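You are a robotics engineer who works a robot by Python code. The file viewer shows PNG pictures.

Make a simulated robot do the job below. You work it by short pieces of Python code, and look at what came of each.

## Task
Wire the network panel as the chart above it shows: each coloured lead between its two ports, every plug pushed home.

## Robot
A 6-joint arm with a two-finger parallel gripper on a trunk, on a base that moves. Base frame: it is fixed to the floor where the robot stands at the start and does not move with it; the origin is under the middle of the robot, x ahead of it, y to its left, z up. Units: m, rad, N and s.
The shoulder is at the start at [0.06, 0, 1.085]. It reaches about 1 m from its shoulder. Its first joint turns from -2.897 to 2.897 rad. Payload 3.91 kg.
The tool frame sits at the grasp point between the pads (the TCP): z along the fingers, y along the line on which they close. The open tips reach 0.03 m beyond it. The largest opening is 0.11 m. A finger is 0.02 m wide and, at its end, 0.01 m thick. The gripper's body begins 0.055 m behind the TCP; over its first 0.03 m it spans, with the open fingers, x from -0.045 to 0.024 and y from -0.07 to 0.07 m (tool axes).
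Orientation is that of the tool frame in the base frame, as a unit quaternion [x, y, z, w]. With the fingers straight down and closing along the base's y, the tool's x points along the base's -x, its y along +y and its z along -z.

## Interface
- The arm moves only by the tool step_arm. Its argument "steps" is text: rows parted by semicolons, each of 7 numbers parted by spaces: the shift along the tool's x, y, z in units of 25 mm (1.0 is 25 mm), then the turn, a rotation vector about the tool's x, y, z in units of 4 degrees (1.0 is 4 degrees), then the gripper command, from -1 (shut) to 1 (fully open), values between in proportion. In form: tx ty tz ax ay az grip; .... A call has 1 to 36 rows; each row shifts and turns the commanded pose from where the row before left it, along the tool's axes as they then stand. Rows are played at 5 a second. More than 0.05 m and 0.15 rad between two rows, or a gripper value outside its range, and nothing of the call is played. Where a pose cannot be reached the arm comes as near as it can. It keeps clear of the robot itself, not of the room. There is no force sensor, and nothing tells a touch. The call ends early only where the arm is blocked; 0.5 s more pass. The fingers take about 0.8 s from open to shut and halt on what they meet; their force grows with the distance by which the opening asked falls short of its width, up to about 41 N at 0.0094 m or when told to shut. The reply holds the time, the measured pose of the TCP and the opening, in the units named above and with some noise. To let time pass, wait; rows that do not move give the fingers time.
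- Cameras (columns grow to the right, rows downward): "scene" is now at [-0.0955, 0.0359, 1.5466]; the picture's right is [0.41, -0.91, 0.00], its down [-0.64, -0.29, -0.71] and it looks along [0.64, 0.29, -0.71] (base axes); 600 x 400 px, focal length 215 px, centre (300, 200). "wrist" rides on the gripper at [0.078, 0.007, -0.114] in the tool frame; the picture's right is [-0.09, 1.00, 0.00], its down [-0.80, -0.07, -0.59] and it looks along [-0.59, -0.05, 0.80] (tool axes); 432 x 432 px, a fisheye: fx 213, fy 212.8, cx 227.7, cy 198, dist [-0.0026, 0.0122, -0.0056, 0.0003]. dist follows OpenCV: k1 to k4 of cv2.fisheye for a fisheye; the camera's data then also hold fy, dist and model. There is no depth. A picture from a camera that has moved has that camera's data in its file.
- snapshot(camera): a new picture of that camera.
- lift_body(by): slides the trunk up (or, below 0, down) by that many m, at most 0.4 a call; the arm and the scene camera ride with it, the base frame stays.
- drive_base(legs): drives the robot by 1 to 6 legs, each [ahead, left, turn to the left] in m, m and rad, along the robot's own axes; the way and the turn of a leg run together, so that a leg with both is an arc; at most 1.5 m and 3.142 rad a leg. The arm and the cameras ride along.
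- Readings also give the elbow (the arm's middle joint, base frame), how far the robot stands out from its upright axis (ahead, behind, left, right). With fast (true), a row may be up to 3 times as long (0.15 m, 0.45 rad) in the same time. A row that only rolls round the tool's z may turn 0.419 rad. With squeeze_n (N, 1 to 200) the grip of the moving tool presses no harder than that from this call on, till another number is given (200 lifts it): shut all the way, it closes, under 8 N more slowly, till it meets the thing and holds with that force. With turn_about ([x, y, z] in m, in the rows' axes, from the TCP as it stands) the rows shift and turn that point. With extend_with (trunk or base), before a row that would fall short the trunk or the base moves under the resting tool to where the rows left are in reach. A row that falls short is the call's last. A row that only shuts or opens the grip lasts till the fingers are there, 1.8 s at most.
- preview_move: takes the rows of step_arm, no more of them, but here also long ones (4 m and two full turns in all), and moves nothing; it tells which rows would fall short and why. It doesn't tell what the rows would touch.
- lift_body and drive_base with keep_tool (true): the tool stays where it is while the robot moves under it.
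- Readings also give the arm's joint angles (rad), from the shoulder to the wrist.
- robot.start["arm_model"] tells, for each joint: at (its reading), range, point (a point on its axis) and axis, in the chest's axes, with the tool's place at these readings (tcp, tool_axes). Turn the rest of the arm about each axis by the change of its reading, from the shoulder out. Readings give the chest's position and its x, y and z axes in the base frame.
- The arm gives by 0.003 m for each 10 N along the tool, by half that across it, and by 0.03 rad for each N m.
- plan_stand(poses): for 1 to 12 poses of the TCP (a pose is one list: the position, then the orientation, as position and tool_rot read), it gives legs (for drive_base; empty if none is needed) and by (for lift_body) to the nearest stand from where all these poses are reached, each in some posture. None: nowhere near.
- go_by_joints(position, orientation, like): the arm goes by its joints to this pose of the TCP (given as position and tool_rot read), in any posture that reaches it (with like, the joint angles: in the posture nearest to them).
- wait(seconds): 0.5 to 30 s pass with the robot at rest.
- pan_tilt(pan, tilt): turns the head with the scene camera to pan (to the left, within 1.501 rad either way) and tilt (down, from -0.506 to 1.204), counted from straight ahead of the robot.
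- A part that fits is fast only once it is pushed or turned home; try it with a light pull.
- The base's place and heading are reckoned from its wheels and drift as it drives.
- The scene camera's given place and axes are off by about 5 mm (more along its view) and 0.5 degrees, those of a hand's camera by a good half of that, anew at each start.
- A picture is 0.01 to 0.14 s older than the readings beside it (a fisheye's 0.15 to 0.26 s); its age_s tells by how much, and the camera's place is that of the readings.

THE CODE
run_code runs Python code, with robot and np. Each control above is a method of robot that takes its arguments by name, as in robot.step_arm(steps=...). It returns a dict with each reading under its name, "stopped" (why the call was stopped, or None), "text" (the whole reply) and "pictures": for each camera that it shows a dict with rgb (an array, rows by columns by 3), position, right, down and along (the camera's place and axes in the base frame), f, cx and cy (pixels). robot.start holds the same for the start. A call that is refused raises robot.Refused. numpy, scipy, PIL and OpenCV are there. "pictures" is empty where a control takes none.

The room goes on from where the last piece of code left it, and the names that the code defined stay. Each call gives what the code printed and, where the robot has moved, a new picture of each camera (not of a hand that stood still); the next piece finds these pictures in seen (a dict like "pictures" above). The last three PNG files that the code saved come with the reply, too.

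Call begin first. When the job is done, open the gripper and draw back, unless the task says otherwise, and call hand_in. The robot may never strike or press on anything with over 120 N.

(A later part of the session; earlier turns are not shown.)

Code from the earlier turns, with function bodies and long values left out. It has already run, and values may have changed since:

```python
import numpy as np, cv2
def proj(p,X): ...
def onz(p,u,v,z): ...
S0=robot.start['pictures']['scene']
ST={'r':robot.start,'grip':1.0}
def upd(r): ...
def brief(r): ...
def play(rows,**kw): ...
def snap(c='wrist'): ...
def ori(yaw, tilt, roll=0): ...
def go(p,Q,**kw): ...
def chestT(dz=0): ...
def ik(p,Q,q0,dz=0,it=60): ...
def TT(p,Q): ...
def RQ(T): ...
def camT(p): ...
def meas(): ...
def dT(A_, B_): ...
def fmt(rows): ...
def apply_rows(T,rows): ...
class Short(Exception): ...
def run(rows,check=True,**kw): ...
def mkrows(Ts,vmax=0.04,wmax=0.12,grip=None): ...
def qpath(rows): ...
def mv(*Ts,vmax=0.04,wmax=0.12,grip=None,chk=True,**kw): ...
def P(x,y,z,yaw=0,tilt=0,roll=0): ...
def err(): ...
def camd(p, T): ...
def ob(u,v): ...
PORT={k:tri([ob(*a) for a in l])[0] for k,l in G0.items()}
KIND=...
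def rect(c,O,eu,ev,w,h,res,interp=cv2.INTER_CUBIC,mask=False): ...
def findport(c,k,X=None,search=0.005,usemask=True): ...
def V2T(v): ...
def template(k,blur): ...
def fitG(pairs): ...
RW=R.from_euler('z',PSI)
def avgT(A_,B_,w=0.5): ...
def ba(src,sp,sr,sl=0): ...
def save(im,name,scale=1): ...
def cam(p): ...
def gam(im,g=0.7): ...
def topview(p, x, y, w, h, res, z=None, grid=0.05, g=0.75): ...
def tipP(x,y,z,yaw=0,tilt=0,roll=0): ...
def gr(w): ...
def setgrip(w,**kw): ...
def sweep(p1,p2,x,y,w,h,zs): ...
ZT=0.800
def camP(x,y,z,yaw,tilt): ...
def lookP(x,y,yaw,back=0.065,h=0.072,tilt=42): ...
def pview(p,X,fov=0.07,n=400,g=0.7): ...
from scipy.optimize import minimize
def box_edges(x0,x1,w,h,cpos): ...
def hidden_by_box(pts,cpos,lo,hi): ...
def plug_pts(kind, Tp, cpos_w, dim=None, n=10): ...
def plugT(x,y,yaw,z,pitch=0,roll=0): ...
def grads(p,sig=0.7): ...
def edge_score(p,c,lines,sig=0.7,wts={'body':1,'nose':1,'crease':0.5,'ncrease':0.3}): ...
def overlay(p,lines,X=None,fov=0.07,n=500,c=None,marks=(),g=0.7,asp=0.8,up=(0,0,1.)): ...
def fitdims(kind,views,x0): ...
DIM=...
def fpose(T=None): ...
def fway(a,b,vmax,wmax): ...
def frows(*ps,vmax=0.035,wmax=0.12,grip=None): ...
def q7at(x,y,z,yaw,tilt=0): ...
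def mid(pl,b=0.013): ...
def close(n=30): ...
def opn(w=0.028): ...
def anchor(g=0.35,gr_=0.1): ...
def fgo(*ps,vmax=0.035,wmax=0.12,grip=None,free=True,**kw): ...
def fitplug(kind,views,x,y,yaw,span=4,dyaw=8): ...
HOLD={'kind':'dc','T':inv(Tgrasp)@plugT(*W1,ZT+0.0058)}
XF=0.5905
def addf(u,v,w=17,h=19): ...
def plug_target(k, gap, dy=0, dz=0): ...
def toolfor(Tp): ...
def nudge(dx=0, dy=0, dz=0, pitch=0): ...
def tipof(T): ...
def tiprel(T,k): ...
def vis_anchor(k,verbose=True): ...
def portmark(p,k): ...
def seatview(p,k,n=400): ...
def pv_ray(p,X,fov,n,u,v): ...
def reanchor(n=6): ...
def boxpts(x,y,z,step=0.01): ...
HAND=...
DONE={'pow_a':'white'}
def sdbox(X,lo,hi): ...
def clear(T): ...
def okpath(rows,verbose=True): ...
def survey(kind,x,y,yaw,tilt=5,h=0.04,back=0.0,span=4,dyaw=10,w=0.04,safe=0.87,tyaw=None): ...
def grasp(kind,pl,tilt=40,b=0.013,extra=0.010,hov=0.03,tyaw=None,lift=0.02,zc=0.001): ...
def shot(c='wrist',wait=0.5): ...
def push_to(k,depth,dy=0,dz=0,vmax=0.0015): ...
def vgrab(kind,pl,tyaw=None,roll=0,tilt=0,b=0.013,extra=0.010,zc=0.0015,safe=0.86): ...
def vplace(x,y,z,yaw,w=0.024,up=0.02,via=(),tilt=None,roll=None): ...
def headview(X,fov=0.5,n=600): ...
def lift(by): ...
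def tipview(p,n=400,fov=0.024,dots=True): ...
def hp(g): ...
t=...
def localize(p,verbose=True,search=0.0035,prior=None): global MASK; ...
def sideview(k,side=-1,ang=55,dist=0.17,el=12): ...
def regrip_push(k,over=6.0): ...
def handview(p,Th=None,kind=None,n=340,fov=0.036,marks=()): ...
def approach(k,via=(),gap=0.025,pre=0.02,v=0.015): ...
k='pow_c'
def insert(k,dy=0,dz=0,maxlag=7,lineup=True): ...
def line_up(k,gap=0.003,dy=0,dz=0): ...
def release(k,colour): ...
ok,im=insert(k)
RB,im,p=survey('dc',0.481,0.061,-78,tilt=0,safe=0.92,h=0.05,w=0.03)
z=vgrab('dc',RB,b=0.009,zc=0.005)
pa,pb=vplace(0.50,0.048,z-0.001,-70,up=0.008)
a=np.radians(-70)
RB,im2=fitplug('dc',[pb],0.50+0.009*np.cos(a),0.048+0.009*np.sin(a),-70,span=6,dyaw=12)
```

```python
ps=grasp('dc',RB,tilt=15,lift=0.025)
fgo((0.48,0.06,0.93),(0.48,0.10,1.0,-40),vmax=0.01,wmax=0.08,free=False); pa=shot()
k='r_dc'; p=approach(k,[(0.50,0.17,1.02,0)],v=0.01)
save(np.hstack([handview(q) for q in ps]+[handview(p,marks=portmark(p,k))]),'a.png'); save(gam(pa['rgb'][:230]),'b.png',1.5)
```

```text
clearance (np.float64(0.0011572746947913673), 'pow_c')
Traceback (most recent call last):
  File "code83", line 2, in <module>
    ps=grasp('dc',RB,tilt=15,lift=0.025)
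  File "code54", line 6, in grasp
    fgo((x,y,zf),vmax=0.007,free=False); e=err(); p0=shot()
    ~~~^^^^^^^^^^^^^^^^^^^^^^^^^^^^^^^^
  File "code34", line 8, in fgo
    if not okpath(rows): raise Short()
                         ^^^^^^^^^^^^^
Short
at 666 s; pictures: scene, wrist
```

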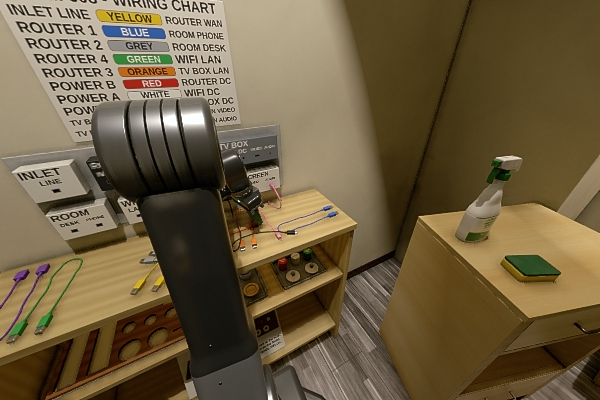

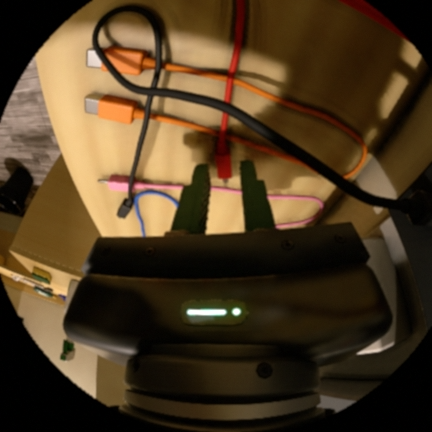

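```python
print(clear(tipP(*mid(RB),0.803,RB[2],8)))
ps=grasp('dc',RB,tilt=8,lift=0.025,hov=0.02)
fgo((0.48,0.06,0.93),(0.48,0.10,1.0,-40),vmax=0.01,wmax=0.08,free=False); pa=shot()
k='r_dc'; p=approach(k,[(0.50,0.17,1.02,0)],v=0.01)
save(np.hstack([handview(q,fov=0.045) for q in ps]+[handview(p,fov=0.045,marks=portmark(p,k))]),'a.png'); save(gam(pa['rgb'][:230]),'b.png',1.5)
```

```text
(np.float64(0.005608268990399342), 'fingers')
opening 0.0106
err at grasp [ 0.4  0.5 -0.5 -2.8 -0.2  1. ]
tip rel port [-25.16   0.77  -0.69]
features 12
at 681 s; pictures: scene, wrist, a.png, b.png
```

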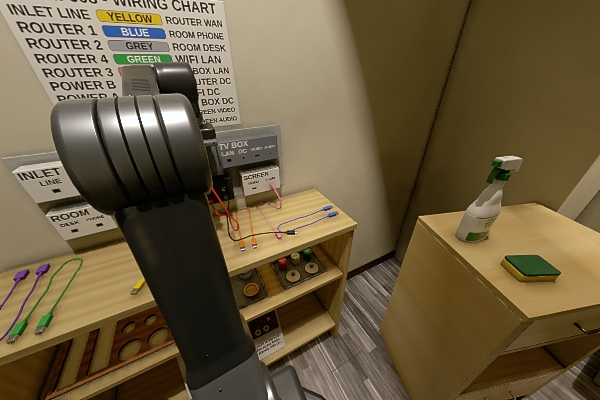

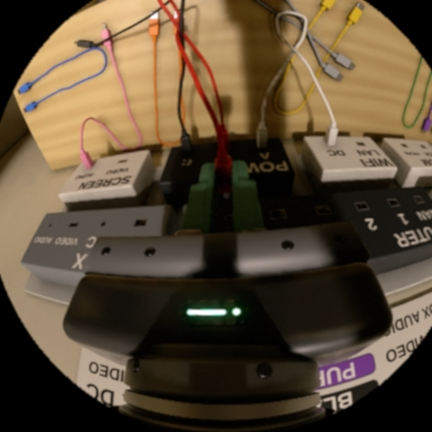

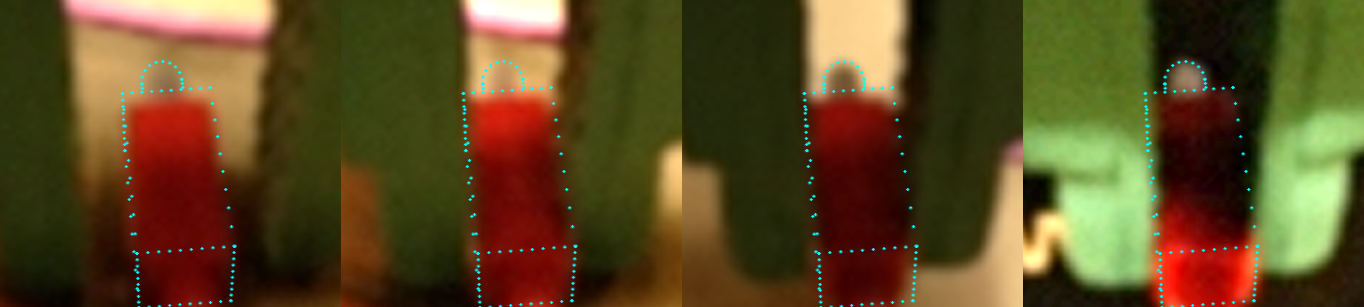

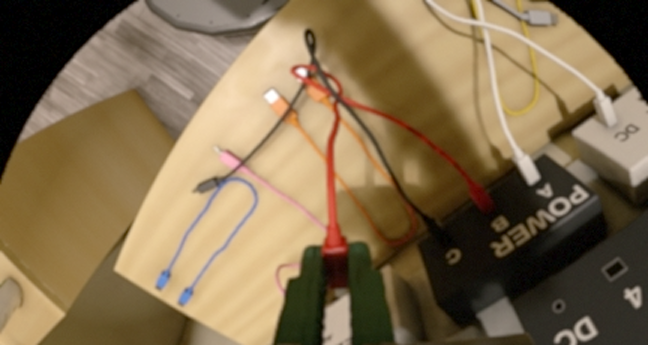

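```python
ok,im=insert(k)
if ok:
    im=np.hstack([im,release(k,'red')])
    fgo((0.50,0.05,1.08,0,15),(0.45,-0.06,1.02,0,5),(0.44,-0.06,0.94,20,5),grip=0.11); p=shot(); save(topview(p,0.47,0.04,0.44,0.3,0.0004),'b.png')
    save(headview((0.45,0.08,0.9),fov=0.5,n=600),'c.png')
save(im,'a.png')
```

```text
lined up [-2.3  -0.19  0.06] nf 14
0.5>0.2(0.6,-0.6) | 2.0>1.6(-0.1,-0.4) | 3.5>2.3(-0.1,-0.3) | 5.0>3.3(-0.1,-0.4) | 6.5>4.2(-0.1,-0.4) | 8.0>5.0(-0.1,-0.4) | 9.5>5.6(-0.2,-0.4) | 11.0>5.8(-0.2,-0.4) | 12.5>9.5(-0.2,-0.4) | 14.0>10.1(-0.2,-0.4) | 15.5>9.9(-0.3,-0.4) nf 8
HOME at 9.94 of 10.0; under pull 9.96; again 10.06
at 708 s; pictures: scene, wrist, b.png, c.png, a.png
```

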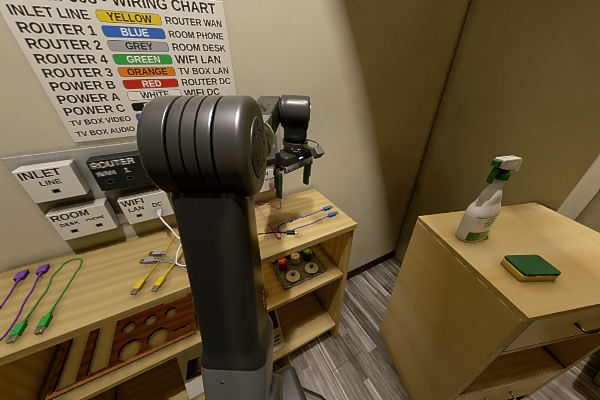

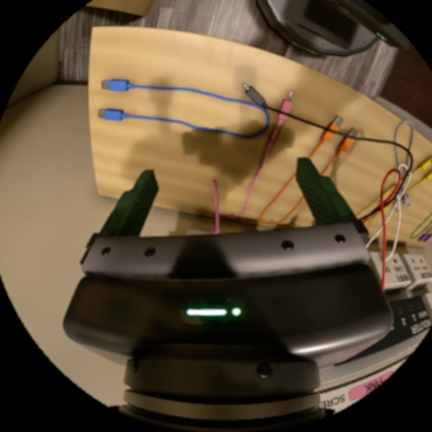

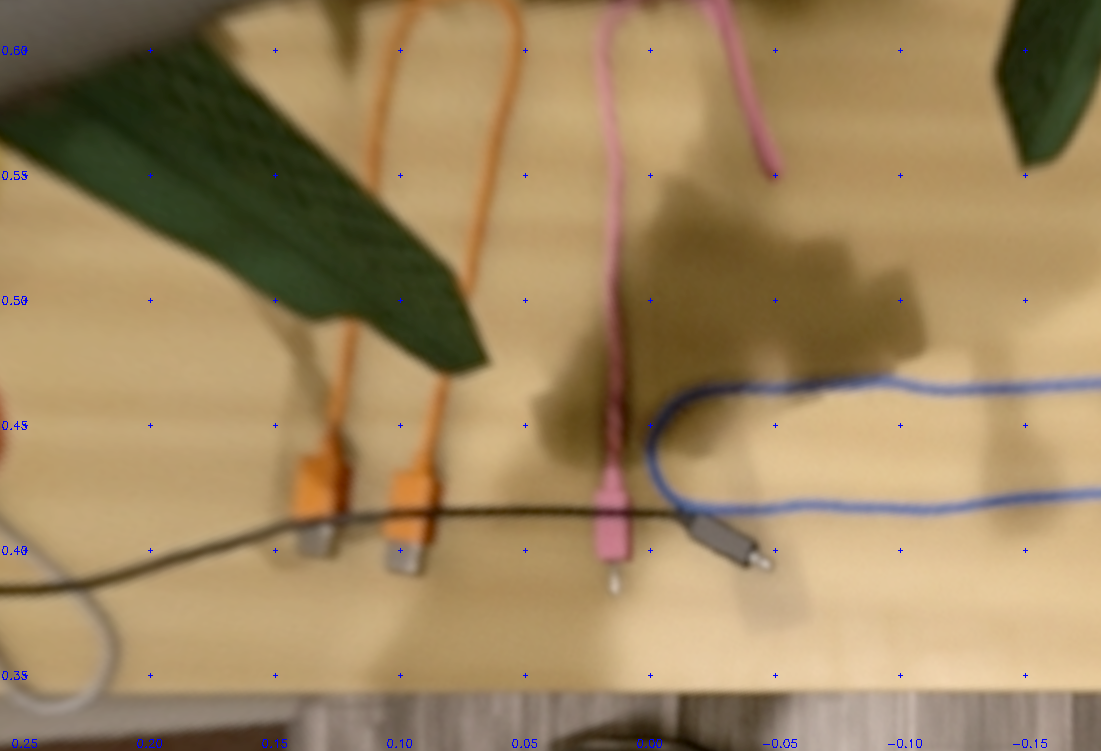

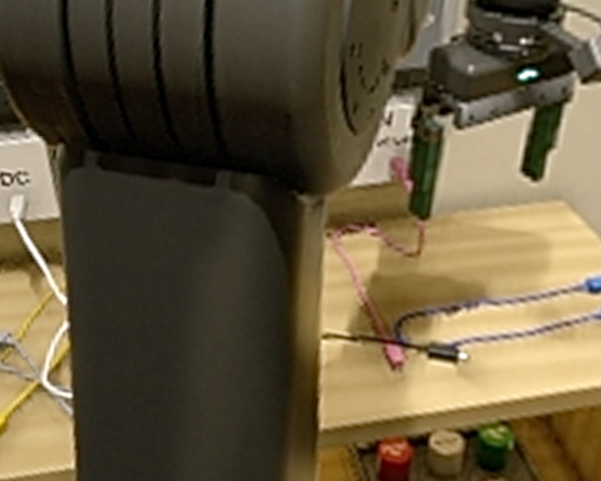

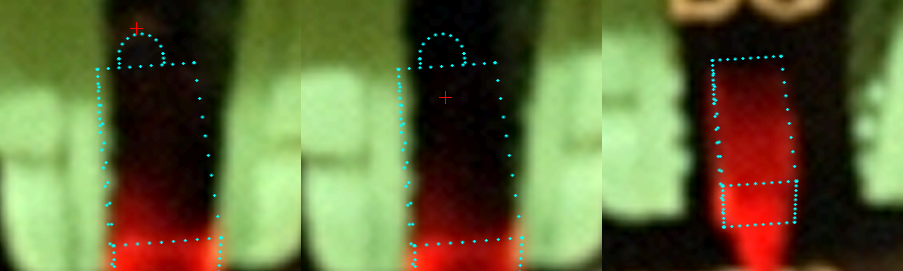

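```python
p0=p
KB,im,p=survey('dc',0.398,-0.041,-120,tilt=0,safe=0.90,w=0.03)
def fit3(kind,views,pl):
    # free height, pitch and roll, from two or more views
    cs=[cam(q) for q in views]; z=ZT+DIM[kind][2]/2e3
    mk=lambda v:plugT(pl[0]+v[0]*1e-3,pl[1]+v[1]*1e-3,pl[2]+v[2],z+v[3]*1e-3,v[4],v[5])
    f=lambda v,sg:-sum(edge_score(q,c,plug_pts(kind,mk(v),c['position']),sg) for q,c in zip(views,cs))+0.002*((v/[2,2,4,2,6,10])**2).sum()
    v=np.zeros(6)
    for sg in (1.3,0.8): v=minimize(f,v,args=(sg,),method='Nelder-Mead',options=dict(initial_simplex=v+np.vstack([np.zeros(6),np.diag([1,1,3,1,4,5.])]),xatol=0.03,fatol=1e-4,maxfev=500)).x
    print('dx dy yaw dz pitch(down) roll',v.round(1))
    return v,np.hstack([overlay(q,plug_pts(kind,mk(v),c['position']),fov=0.06,n=340) for q,c in zip(views,cs)])
x,y=mid(KB); fgo(fpose(lookP(x,y,-10,back=0.09,h=0.10,tilt=32))); p2=shot()
v,im2=fit3('dc',[p,p2],KB); save(np.hstack([im,im2]),'a.png')
```

```text
plug [   0.3978   -0.0414 -122.4519] score 0.426
dx dy yaw dz pitch(down) roll [ 0.5  0.9  2.2 -0.5 -1.4 -6.4]
at 717 s; pictures: scene, wrist, a.png
```

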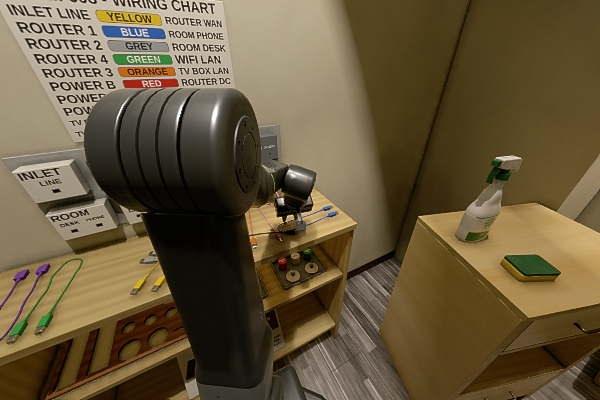

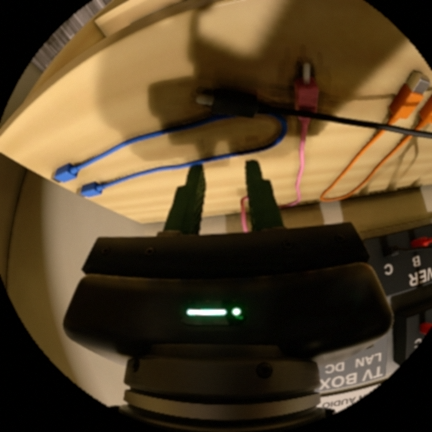

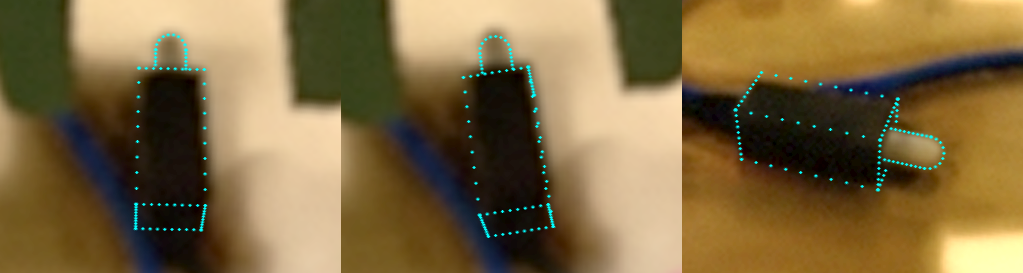

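```python
z=vgrab('dc',KB,zc=0.005,safe=0.87)
pa,pb=vplace(0.385,-0.035,z-0.0005,-100,up=0.008)
a=np.radians(-100); KB,im2=fitplug('dc',[pb],0.385+0.013*np.cos(a),-0.035+0.013*np.sin(a),-100,span=6,dyaw=12)
save(im2,'a.png')
```

```text
opening 0.0111
plug [   0.3842   -0.0465 -100.3902] score 0.41
at 730 s; pictures: scene, wrist, a.png
```

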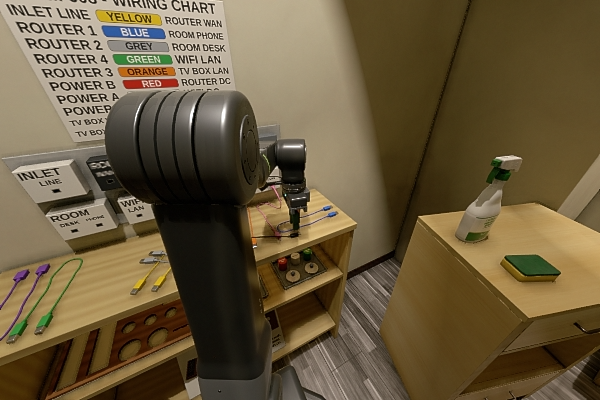

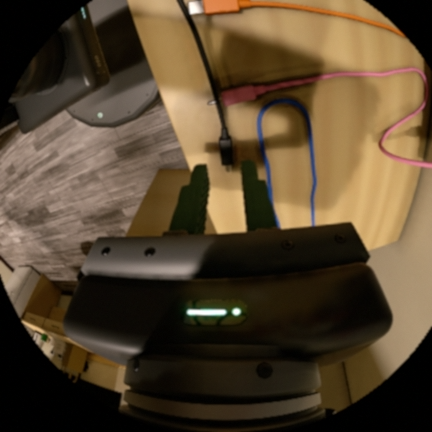

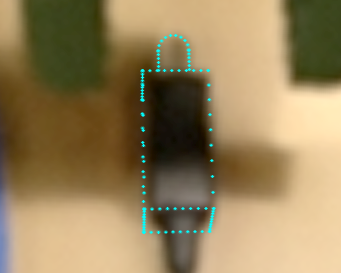

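```python
ps=grasp('dc',KB,tilt=20,lift=0.025)
fgo((0.40,-0.01,0.93,-80),(0.46,0.04,1.02,-10),vmax=0.012,wmax=0.08,free=False); pa=shot()
k='tv_dc'; p=approach(k,v=0.012)
save(np.hstack([handview(q,fov=0.045) for q in ps]+[handview(p,fov=0.045,marks=portmark(p,k))]),'a.png')
```

```text
opening 0.0106
err at grasp [ 0.1 -0.5  0.2  1.4 -4.   2.7]
tip rel port [-24.93   0.83   0.22]
features 25
at 746 s; pictures: scene, wrist, a.png
```

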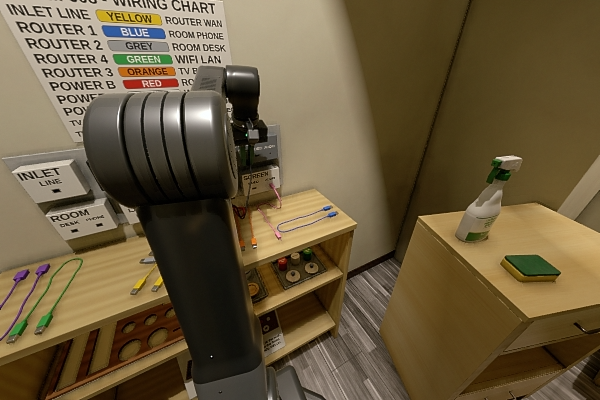

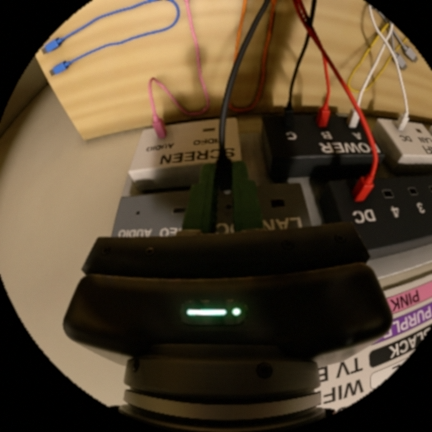

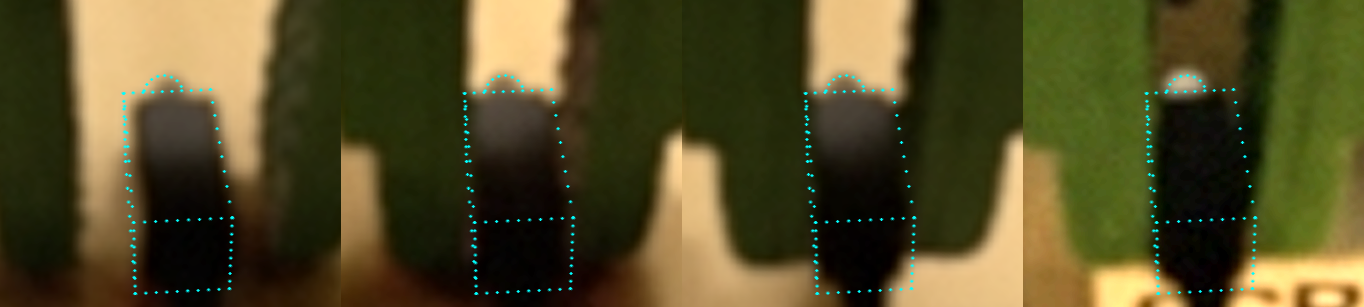

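```python
nudge(dz=0.3)
ok,im=insert(k)
if ok:
    im=np.hstack([im,release(k,'black')])
    fgo((0.47,0.06,1.08,0,10),grip=0.11); p=shot(); save(gam(p['rgb'][:240]),'b.png',2.5)
save(im,'a.png')
```

```text
lined up [-2.28  0.18 -0.11] nf 27
0.5>0.2(-0.2,-0.3) | 2.0>0.9(-0.2,-0.2) | 3.5>2.2(-0.2,-0.2) | 5.0>2.8(-0.2,-0.2) | 6.5>3.8(-0.2,-0.2) | 8.0>4.5(-0.2,-0.2) | 9.5>5.1(-0.2,-0.2) | 11.0>7.3(-0.2,-0.2) | 12.5>8.5(-0.2,-0.2) | 14.0>9.5(-0.2,-0.3) | 15.5>9.5(-0.2,-0.3) nf 20
HOME at 9.47 of 10.0; under pull 9.47; again 9.45
at 772 s; pictures: scene, wrist, b.png, a.png
```

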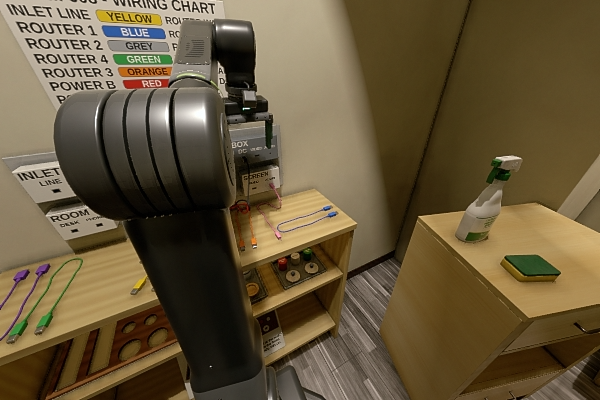

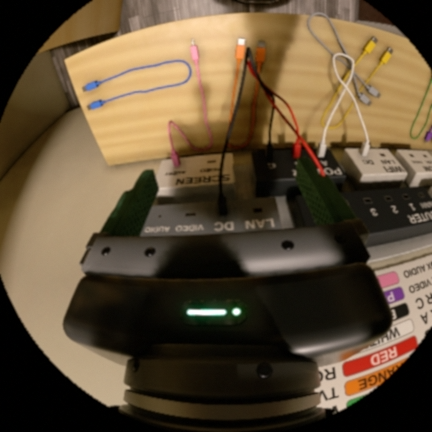

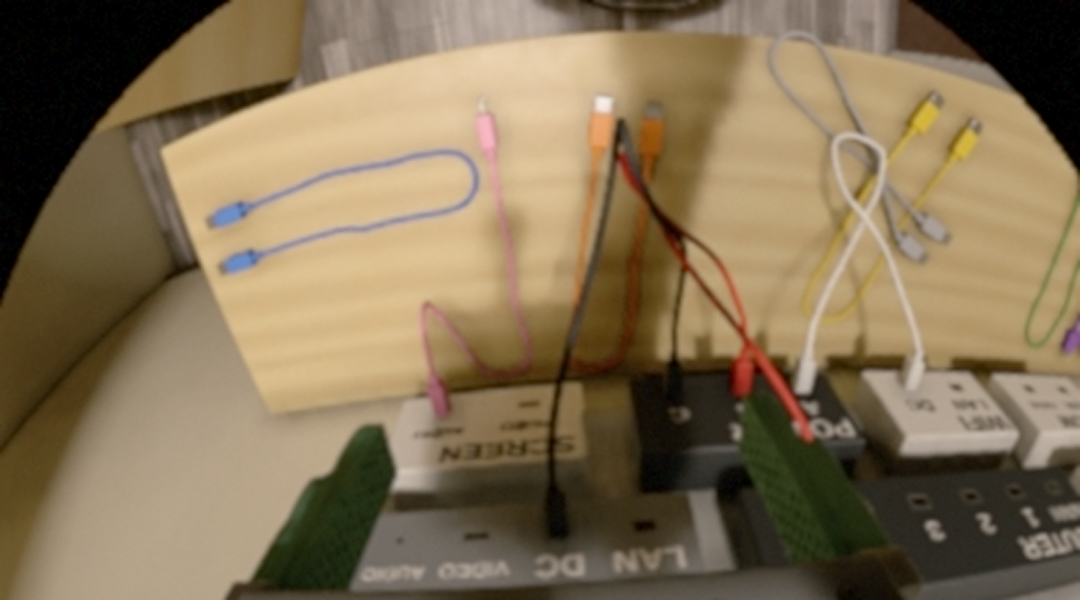

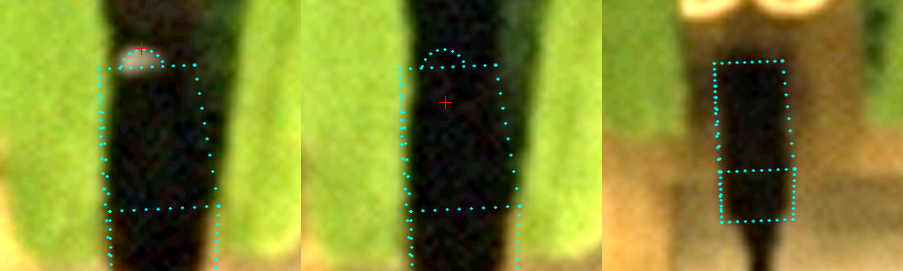

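```python
fgo((0.42,-0.06,1.05,0,10),(0.40,-0.05,0.90,0,5),grip=0.03)
PR,im,p=survey('jack',0.396,0.013,180,tilt=0,safe=0.87,w=0.03,tyaw=0)
z=vgrab('jack',PR,tyaw=PR[2]-180)
pa,pb=vplace(0.385,-0.125,z,35,up=0.018)
fgo((0.44,-0.10,0.92,0,0),grip=0.11); p=shot(); save(topview(p,0.48,-0.08,0.36,0.3,0.0005),'a.png')
```

```text
plug [  0.3967   0.0137 183.0482] score 0.384
opening 0.0111
at 791 s; pictures: scene, wrist, a.png
```

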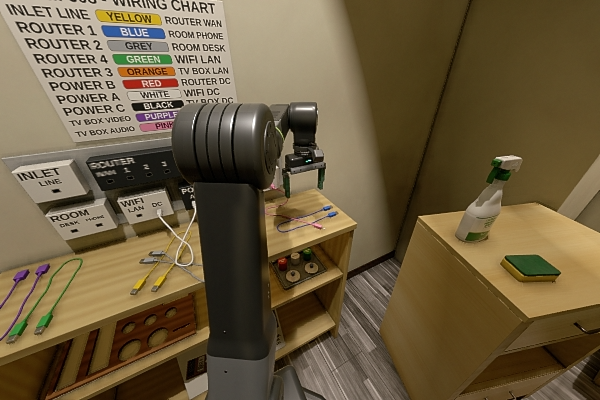

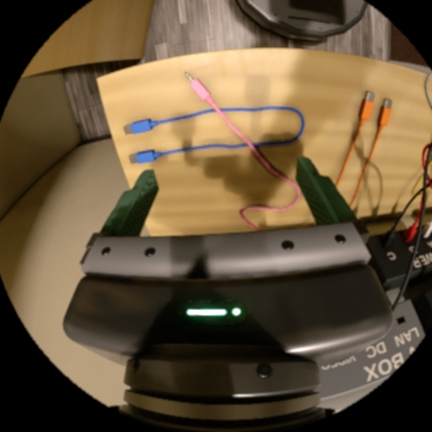

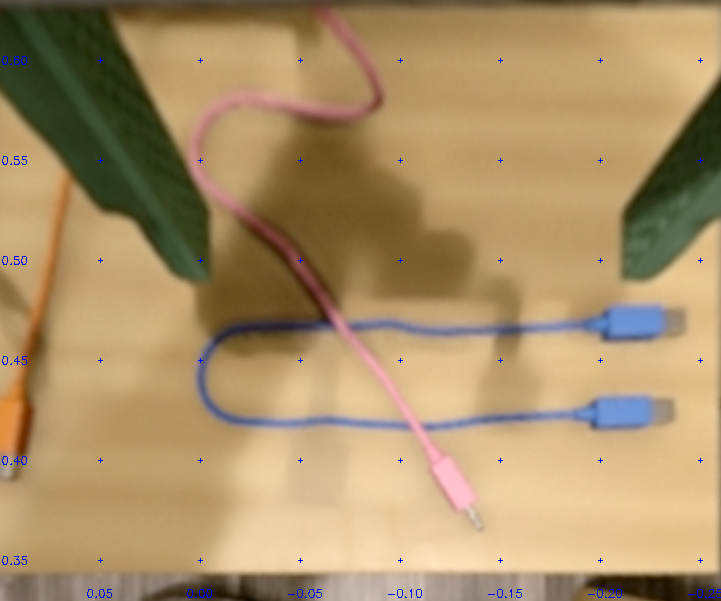

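```python
for uv in ((205,305),(165,395),(150,230)): print(RW.inv().apply(onz(S0,*uv,0)))
fgo((0.44,-0.08,1.06,0,25),(0.45,0.30,1.07,0,25),(0.50,0.62,1.0,0,20),grip=0.05)
fgo((0.56,0.655,0.86,0,8)); pa=shot()
fgo((0.575,0.66,0.835,0,25)); pb=shot()
fgo(fpose(lookP(0.59,0.655,25,back=0.10,h=0.085,tilt=42))); pc_=shot()
t=fitdims('hdmi',[pa,pb,pc_],(0.595,0.636,0)); save(np.hstack(t),'a.png')
```

```text
[0.2892 0.8011 0.    ]
[-0.1712  0.7709  0.    ]
[0.7586 1.6113 0.    ]
clearance (np.float64(-0.02554481403031639), 'fingers')
Traceback (most recent call last):
  File "code91", line 6, in <module>
    fgo(fpose(lookP(0.59,0.655,25,back=0.10,h=0.085,tilt=42))); pc_=shot()
    ~~~^^^^^^^^^^^^^^^^^^^^^^^^^^^^^^^^^^^^^^^^^^^^^^^^^^^^^^^
  File "code34", line 8, in fgo
    if not okpath(rows): raise Short()
                         ^^^^^^^^^^^^^
Short
at 801 s; pictures: scene, wrist
```

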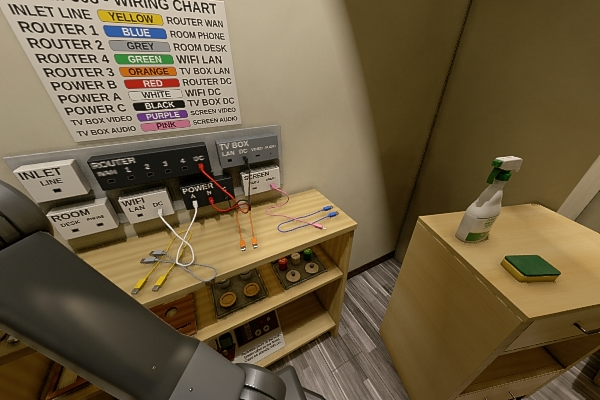

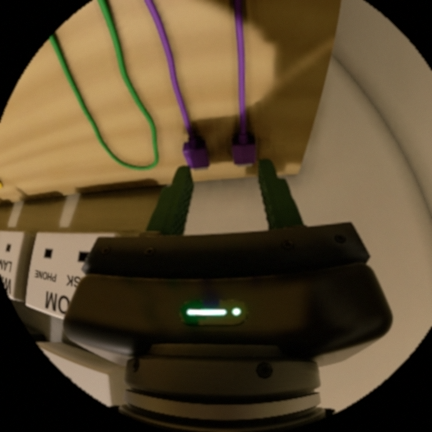

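```python
fgo((0.55,0.60,0.86,0,15)); pc_=shot()
t=fitdims('hdmi',[pa,pb,pc_],(0.595,0.636,0)); save(np.hstack(t),'a.png')
upd(robot.pan_tilt(pan=0.7,tilt=0.7)); S=shot('scene',0); im=S['rgb'].copy(); c=cam(S)
for y in (0.78,0.82,0.86):
    uv=proj(c,np.array([[x,y,0] for x in np.linspace(-0.1,0.645,20)])); 
    for a in uv: cv2.circle(im,tuple(a.astype(int)),1,(255,0,0) if y==0.82 else (0,255,255),-1)
    uv=proj(c,np.array([[0.645,y,z] for z in np.linspace(0.8,1.4,20)])); 
    for a in uv: cv2.circle(im,tuple(a.astype(int)),1,(255,0,0) if y==0.82 else (0,255,255),-1)
save(gam(im),'b.png',2)
```

```text
hdmi [25.3 19.2  8.5  2.3 14.1  3.1] [0.5986 0.6348 0.8043] -1.0 [ 0.3  0.3  0.1 -0.2  0.3 -0.2  0.  -0.6 -0.2]
at 805 s; pictures: scene, wrist, a.png, b.png
```

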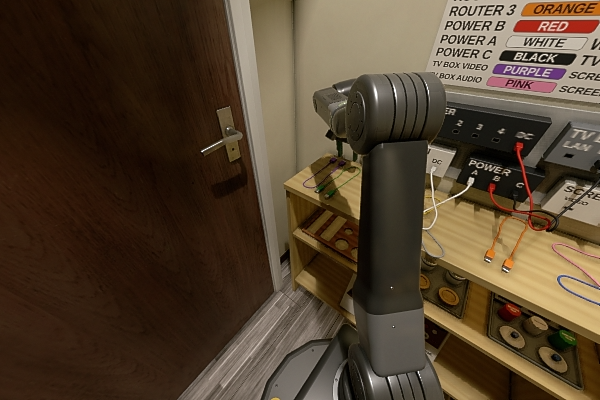

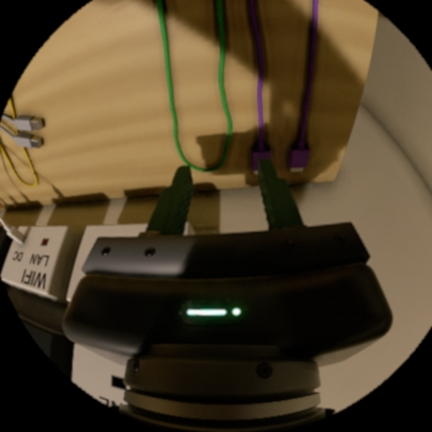

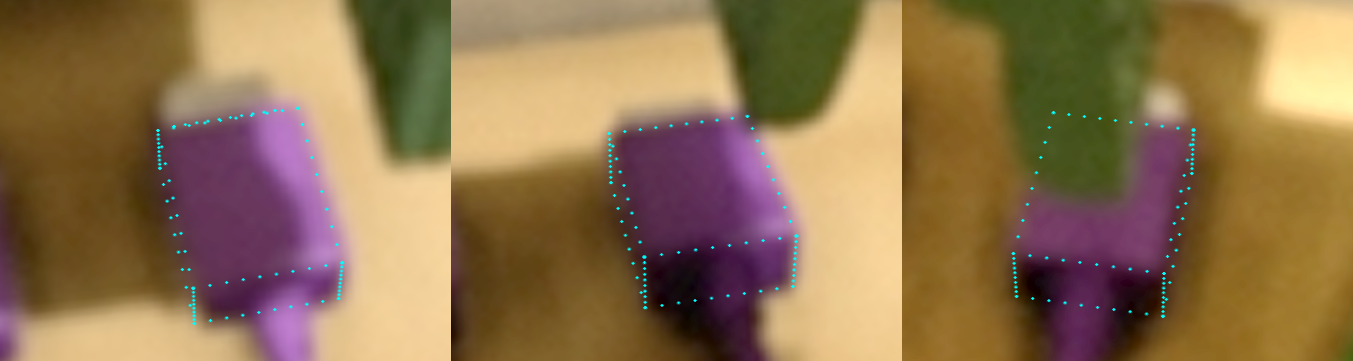

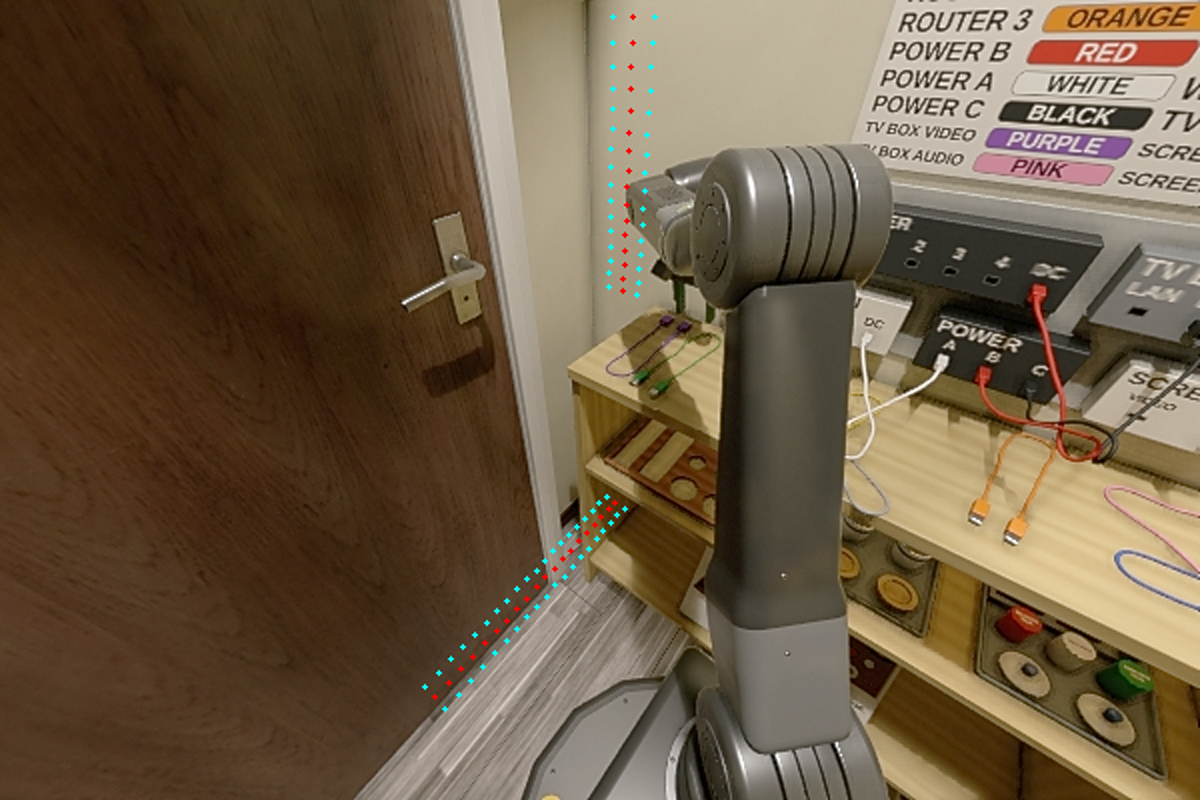

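```python
DIM['hdmi']=[25.5,19.6,9,9.5,14,4.5]
_clear0=clear
def clear(T):
    d=_clear0(T); Wc=(T@[0,0,-0.205,1])[:3][None]; X=HAND[::7]@T[:3,:3].T+T[:3,3]
    o=[(sdbox(Wc,(0.03,0.72,0.9),(0.27,0.9,1.1))[0]-0.11,'handle'),(sdbox(Wc,(-1,0.785,0),(0.43,1,2.1))[0]-0.11,'door'),(sdbox(X,(-1,0.785,0),(0.43,1,2.1)).min(),'door')]
    return min([d]+o)
UB,im=fitplug('hdmi',[pa,pb],0.5986,0.6348,-1,span=2,dyaw=3)
fgo((0.57,0.635,0.85,0,30),grip=0.03)
ps=grasp('hdmi',UB,tilt=45,b=0.012,lift=0.02,hov=0.025)
save(np.hstack([handview(q,fov=0.04) for q in ps]),'a.png')
```

```text
plug [ 0.5981  0.6349 -0.1865] score 0.476
opening 0.0186
err at grasp [-0.2  0.9 -0.5 -1.6 -0.3 -1.3]
at 811 s; pictures: scene, wrist, a.png
```

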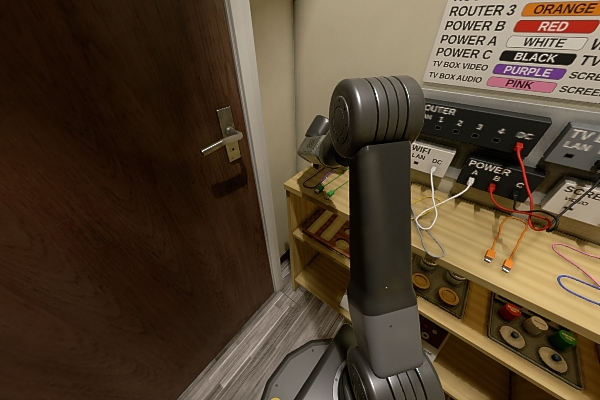

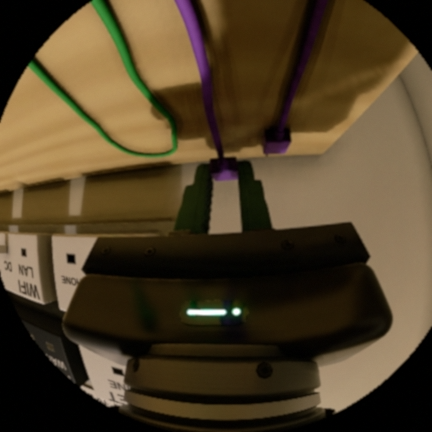

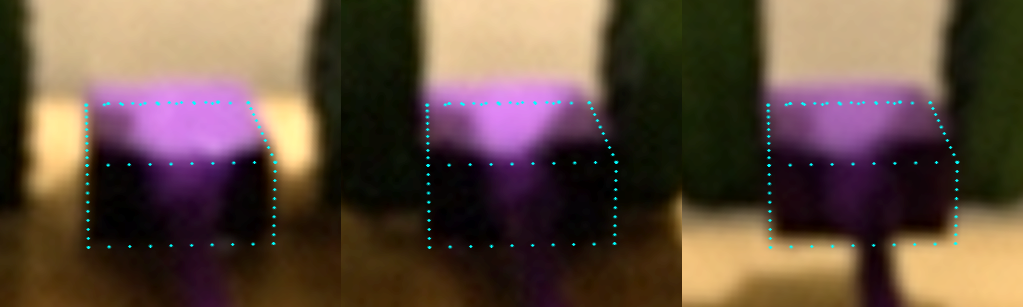

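```python
nudge(dz=1.2)
fgo((0.55,0.645,0.90),(0.54,0.65,1.05),(0.53,0.62,1.13),vmax=0.012,free=False); pa=shot()
upd(robot.pan_tilt(pan=0.55,tilt=0.5)); h0=headview((0.5,0.6,0.95),fov=0.6,n=500)
lift(0.14); lift(0.15); upd(robot.wait(seconds=2)); h1=headview((0.5,0.6,1.1),fov=0.8,n=500)
save(np.hstack([h0,h1]),'a.png')
```

```text
chest 0.92 err [ 0.5  2.6 -2.4 -3.2  2.4 -2.2]
chest 1.07 err [ 0.9 -0.1  1.  -1.6 -0.3 -1.3]
at 827 s; pictures: scene, wrist, a.png
```

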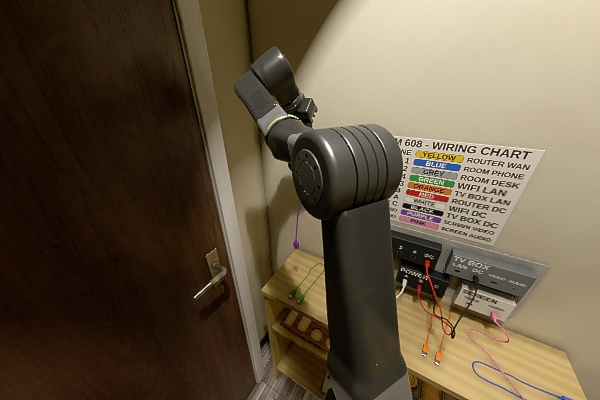

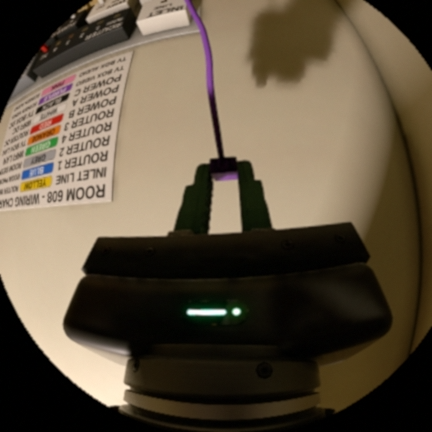

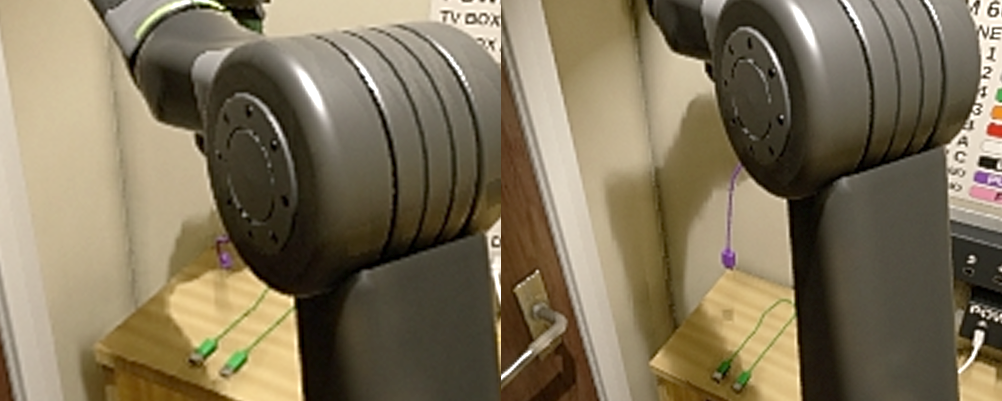

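```python
upd(robot.pan_tilt(pan=-0.45,tilt=0.6))
fgo((0.49,0.55,1.43),(0.48,0.0,1.43),(0.56,-0.13,1.42),vmax=0.012,free=False); upd(robot.wait(seconds=3)); print(err())
h0=headview((0.5,-0.1,0.95),fov=0.6,n=500)
lift(-0.10); upd(robot.wait(seconds=2)); h1=headview((0.5,-0.1,0.9),fov=0.5,n=500)
save(np.hstack([h0,h1]),'a.png')
```

```text
[ 2.5 -4.5  0.4 -1.6 -0.3 -1.3]
chest 0.9693 err [ 0.8 -3.5 -0.1 -1.6 -0.3 -1.3]
at 854 s; pictures: scene, wrist, a.png
```

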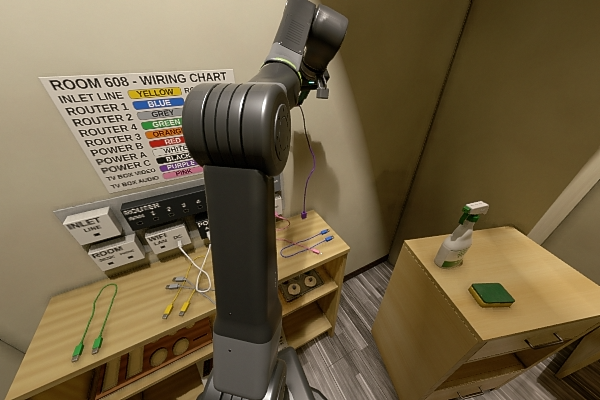

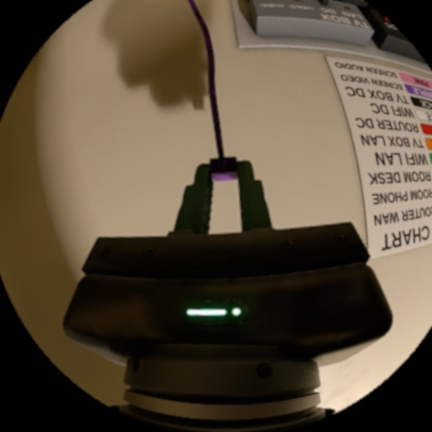

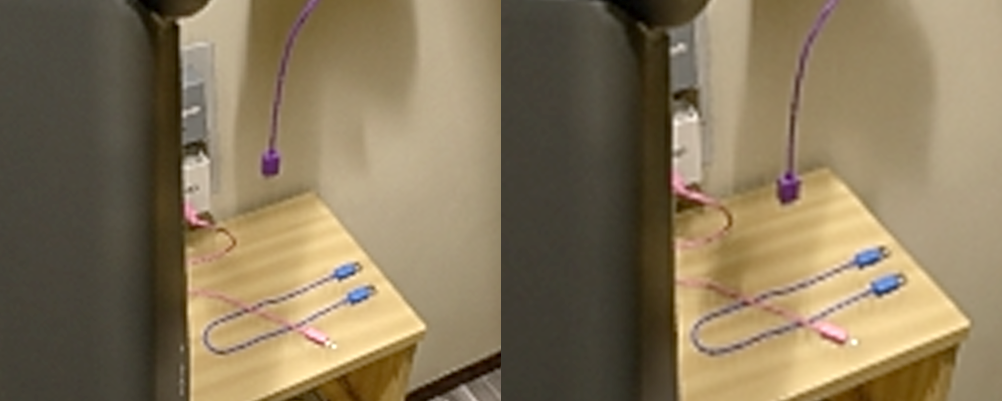

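```python
anchor(0.8,0); fgo((0.575,-0.135,None),vmax=0.004)
lift(-0.08); upd(robot.wait(seconds=1)); h0=headview((0.5,-0.1,0.85),fov=0.4,n=450)
fgo((0.54,-0.12,1.20),vmax=0.004); h1=headview((0.5,-0.1,0.85),fov=0.4,n=450)
fgo((0.50,-0.08,1.16),vmax=0.005); h2=headview((0.5,-0.1,0.85),fov=0.4,n=450)
save(np.hstack([h0,h1,h2]),'a.png')
```

```text
chest 0.8898 err [ 0.6  0.7  0.9  1.1  1.8 -2.2]
at 865 s; pictures: scene, wrist, a.png
```

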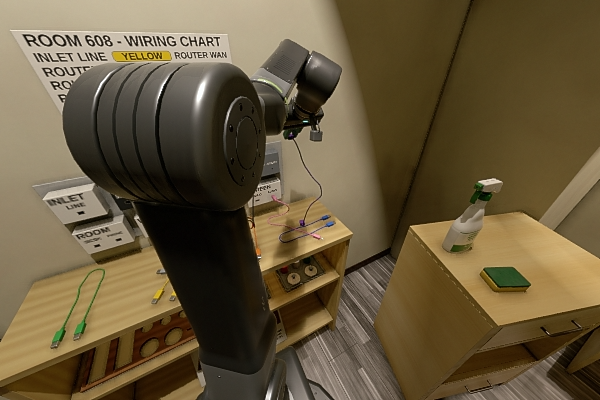

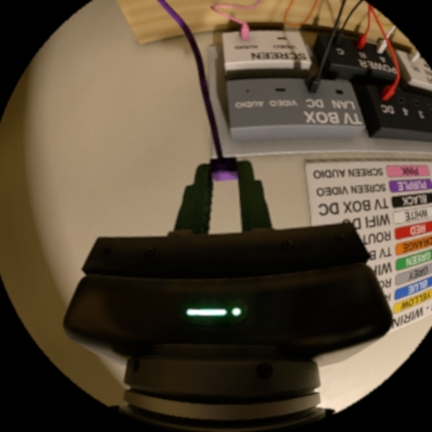

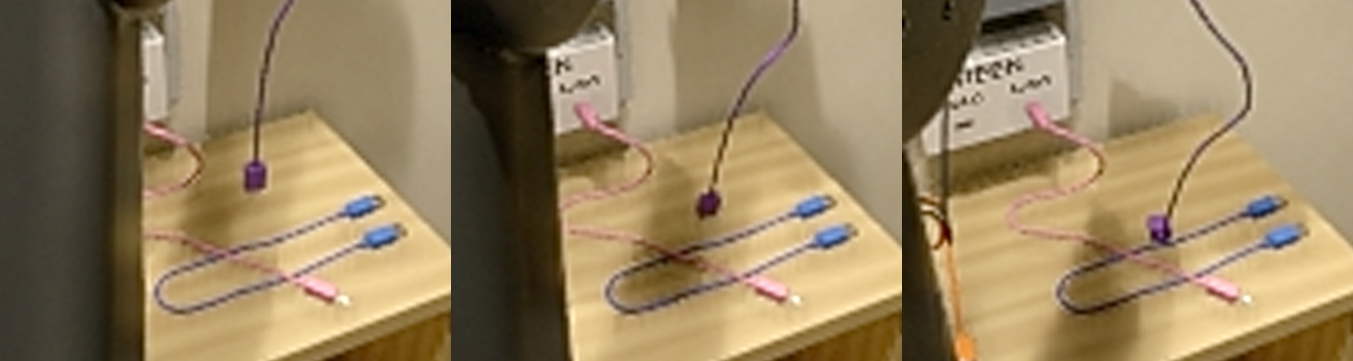

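```python
fgo((0.52,-0.05,1.16),vmax=0.006); lift(-0.11); h0=headview((0.48,-0.08,0.87),fov=0.45,n=450)
fgo((0.50,-0.06,0.96),(0.495,-0.05,0.90),vmax=0.007); h1=headview((0.48,-0.08,0.87),fov=0.45,n=450); pa=shot()
fgo((0.495,0.026,0.90),vmax=0.007); h2=headview((0.48,-0.08,0.87),fov=0.45,n=450)
save(np.hstack([h0,h1,h2]),'a.png'); save(gam(pa['rgb'][:240]),'b.png',1.5)
```

```text
chest 0.7791 err [ 0.4 -0.1  0.1  0.7  1.8  0.1]
at 877 s; pictures: scene, wrist, a.png, b.png
```

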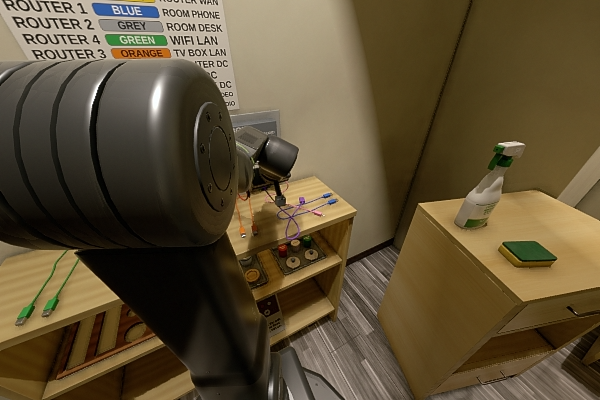

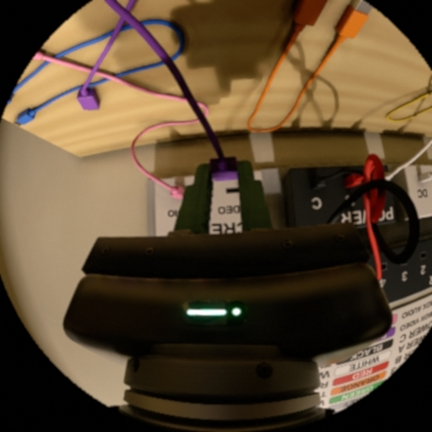

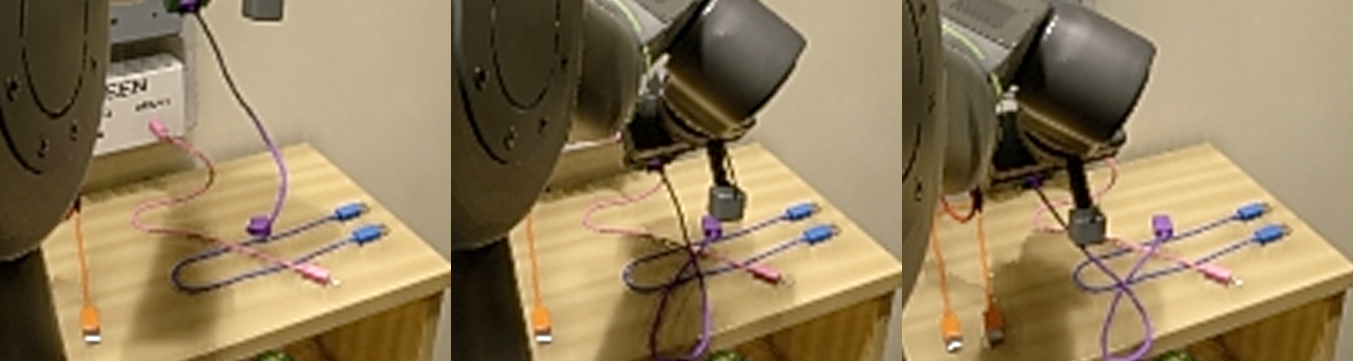

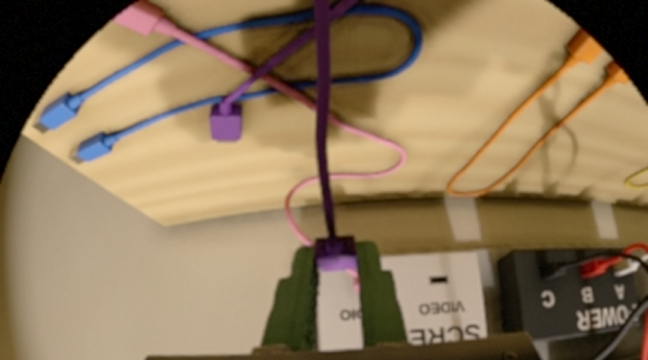

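```python
k='scr_video'; p=approach(k,pre=0.015,v=0.008)
save(np.hstack([handview(p,n=500,fov=0.04,marks=portmark(p,k)),handview(pa,n=500,fov=0.04)]),'a.png')
```

```text
tip rel port [-25.95   0.14   0.49]
features 11
at 880 s; pictures: scene, wrist, a.png
```

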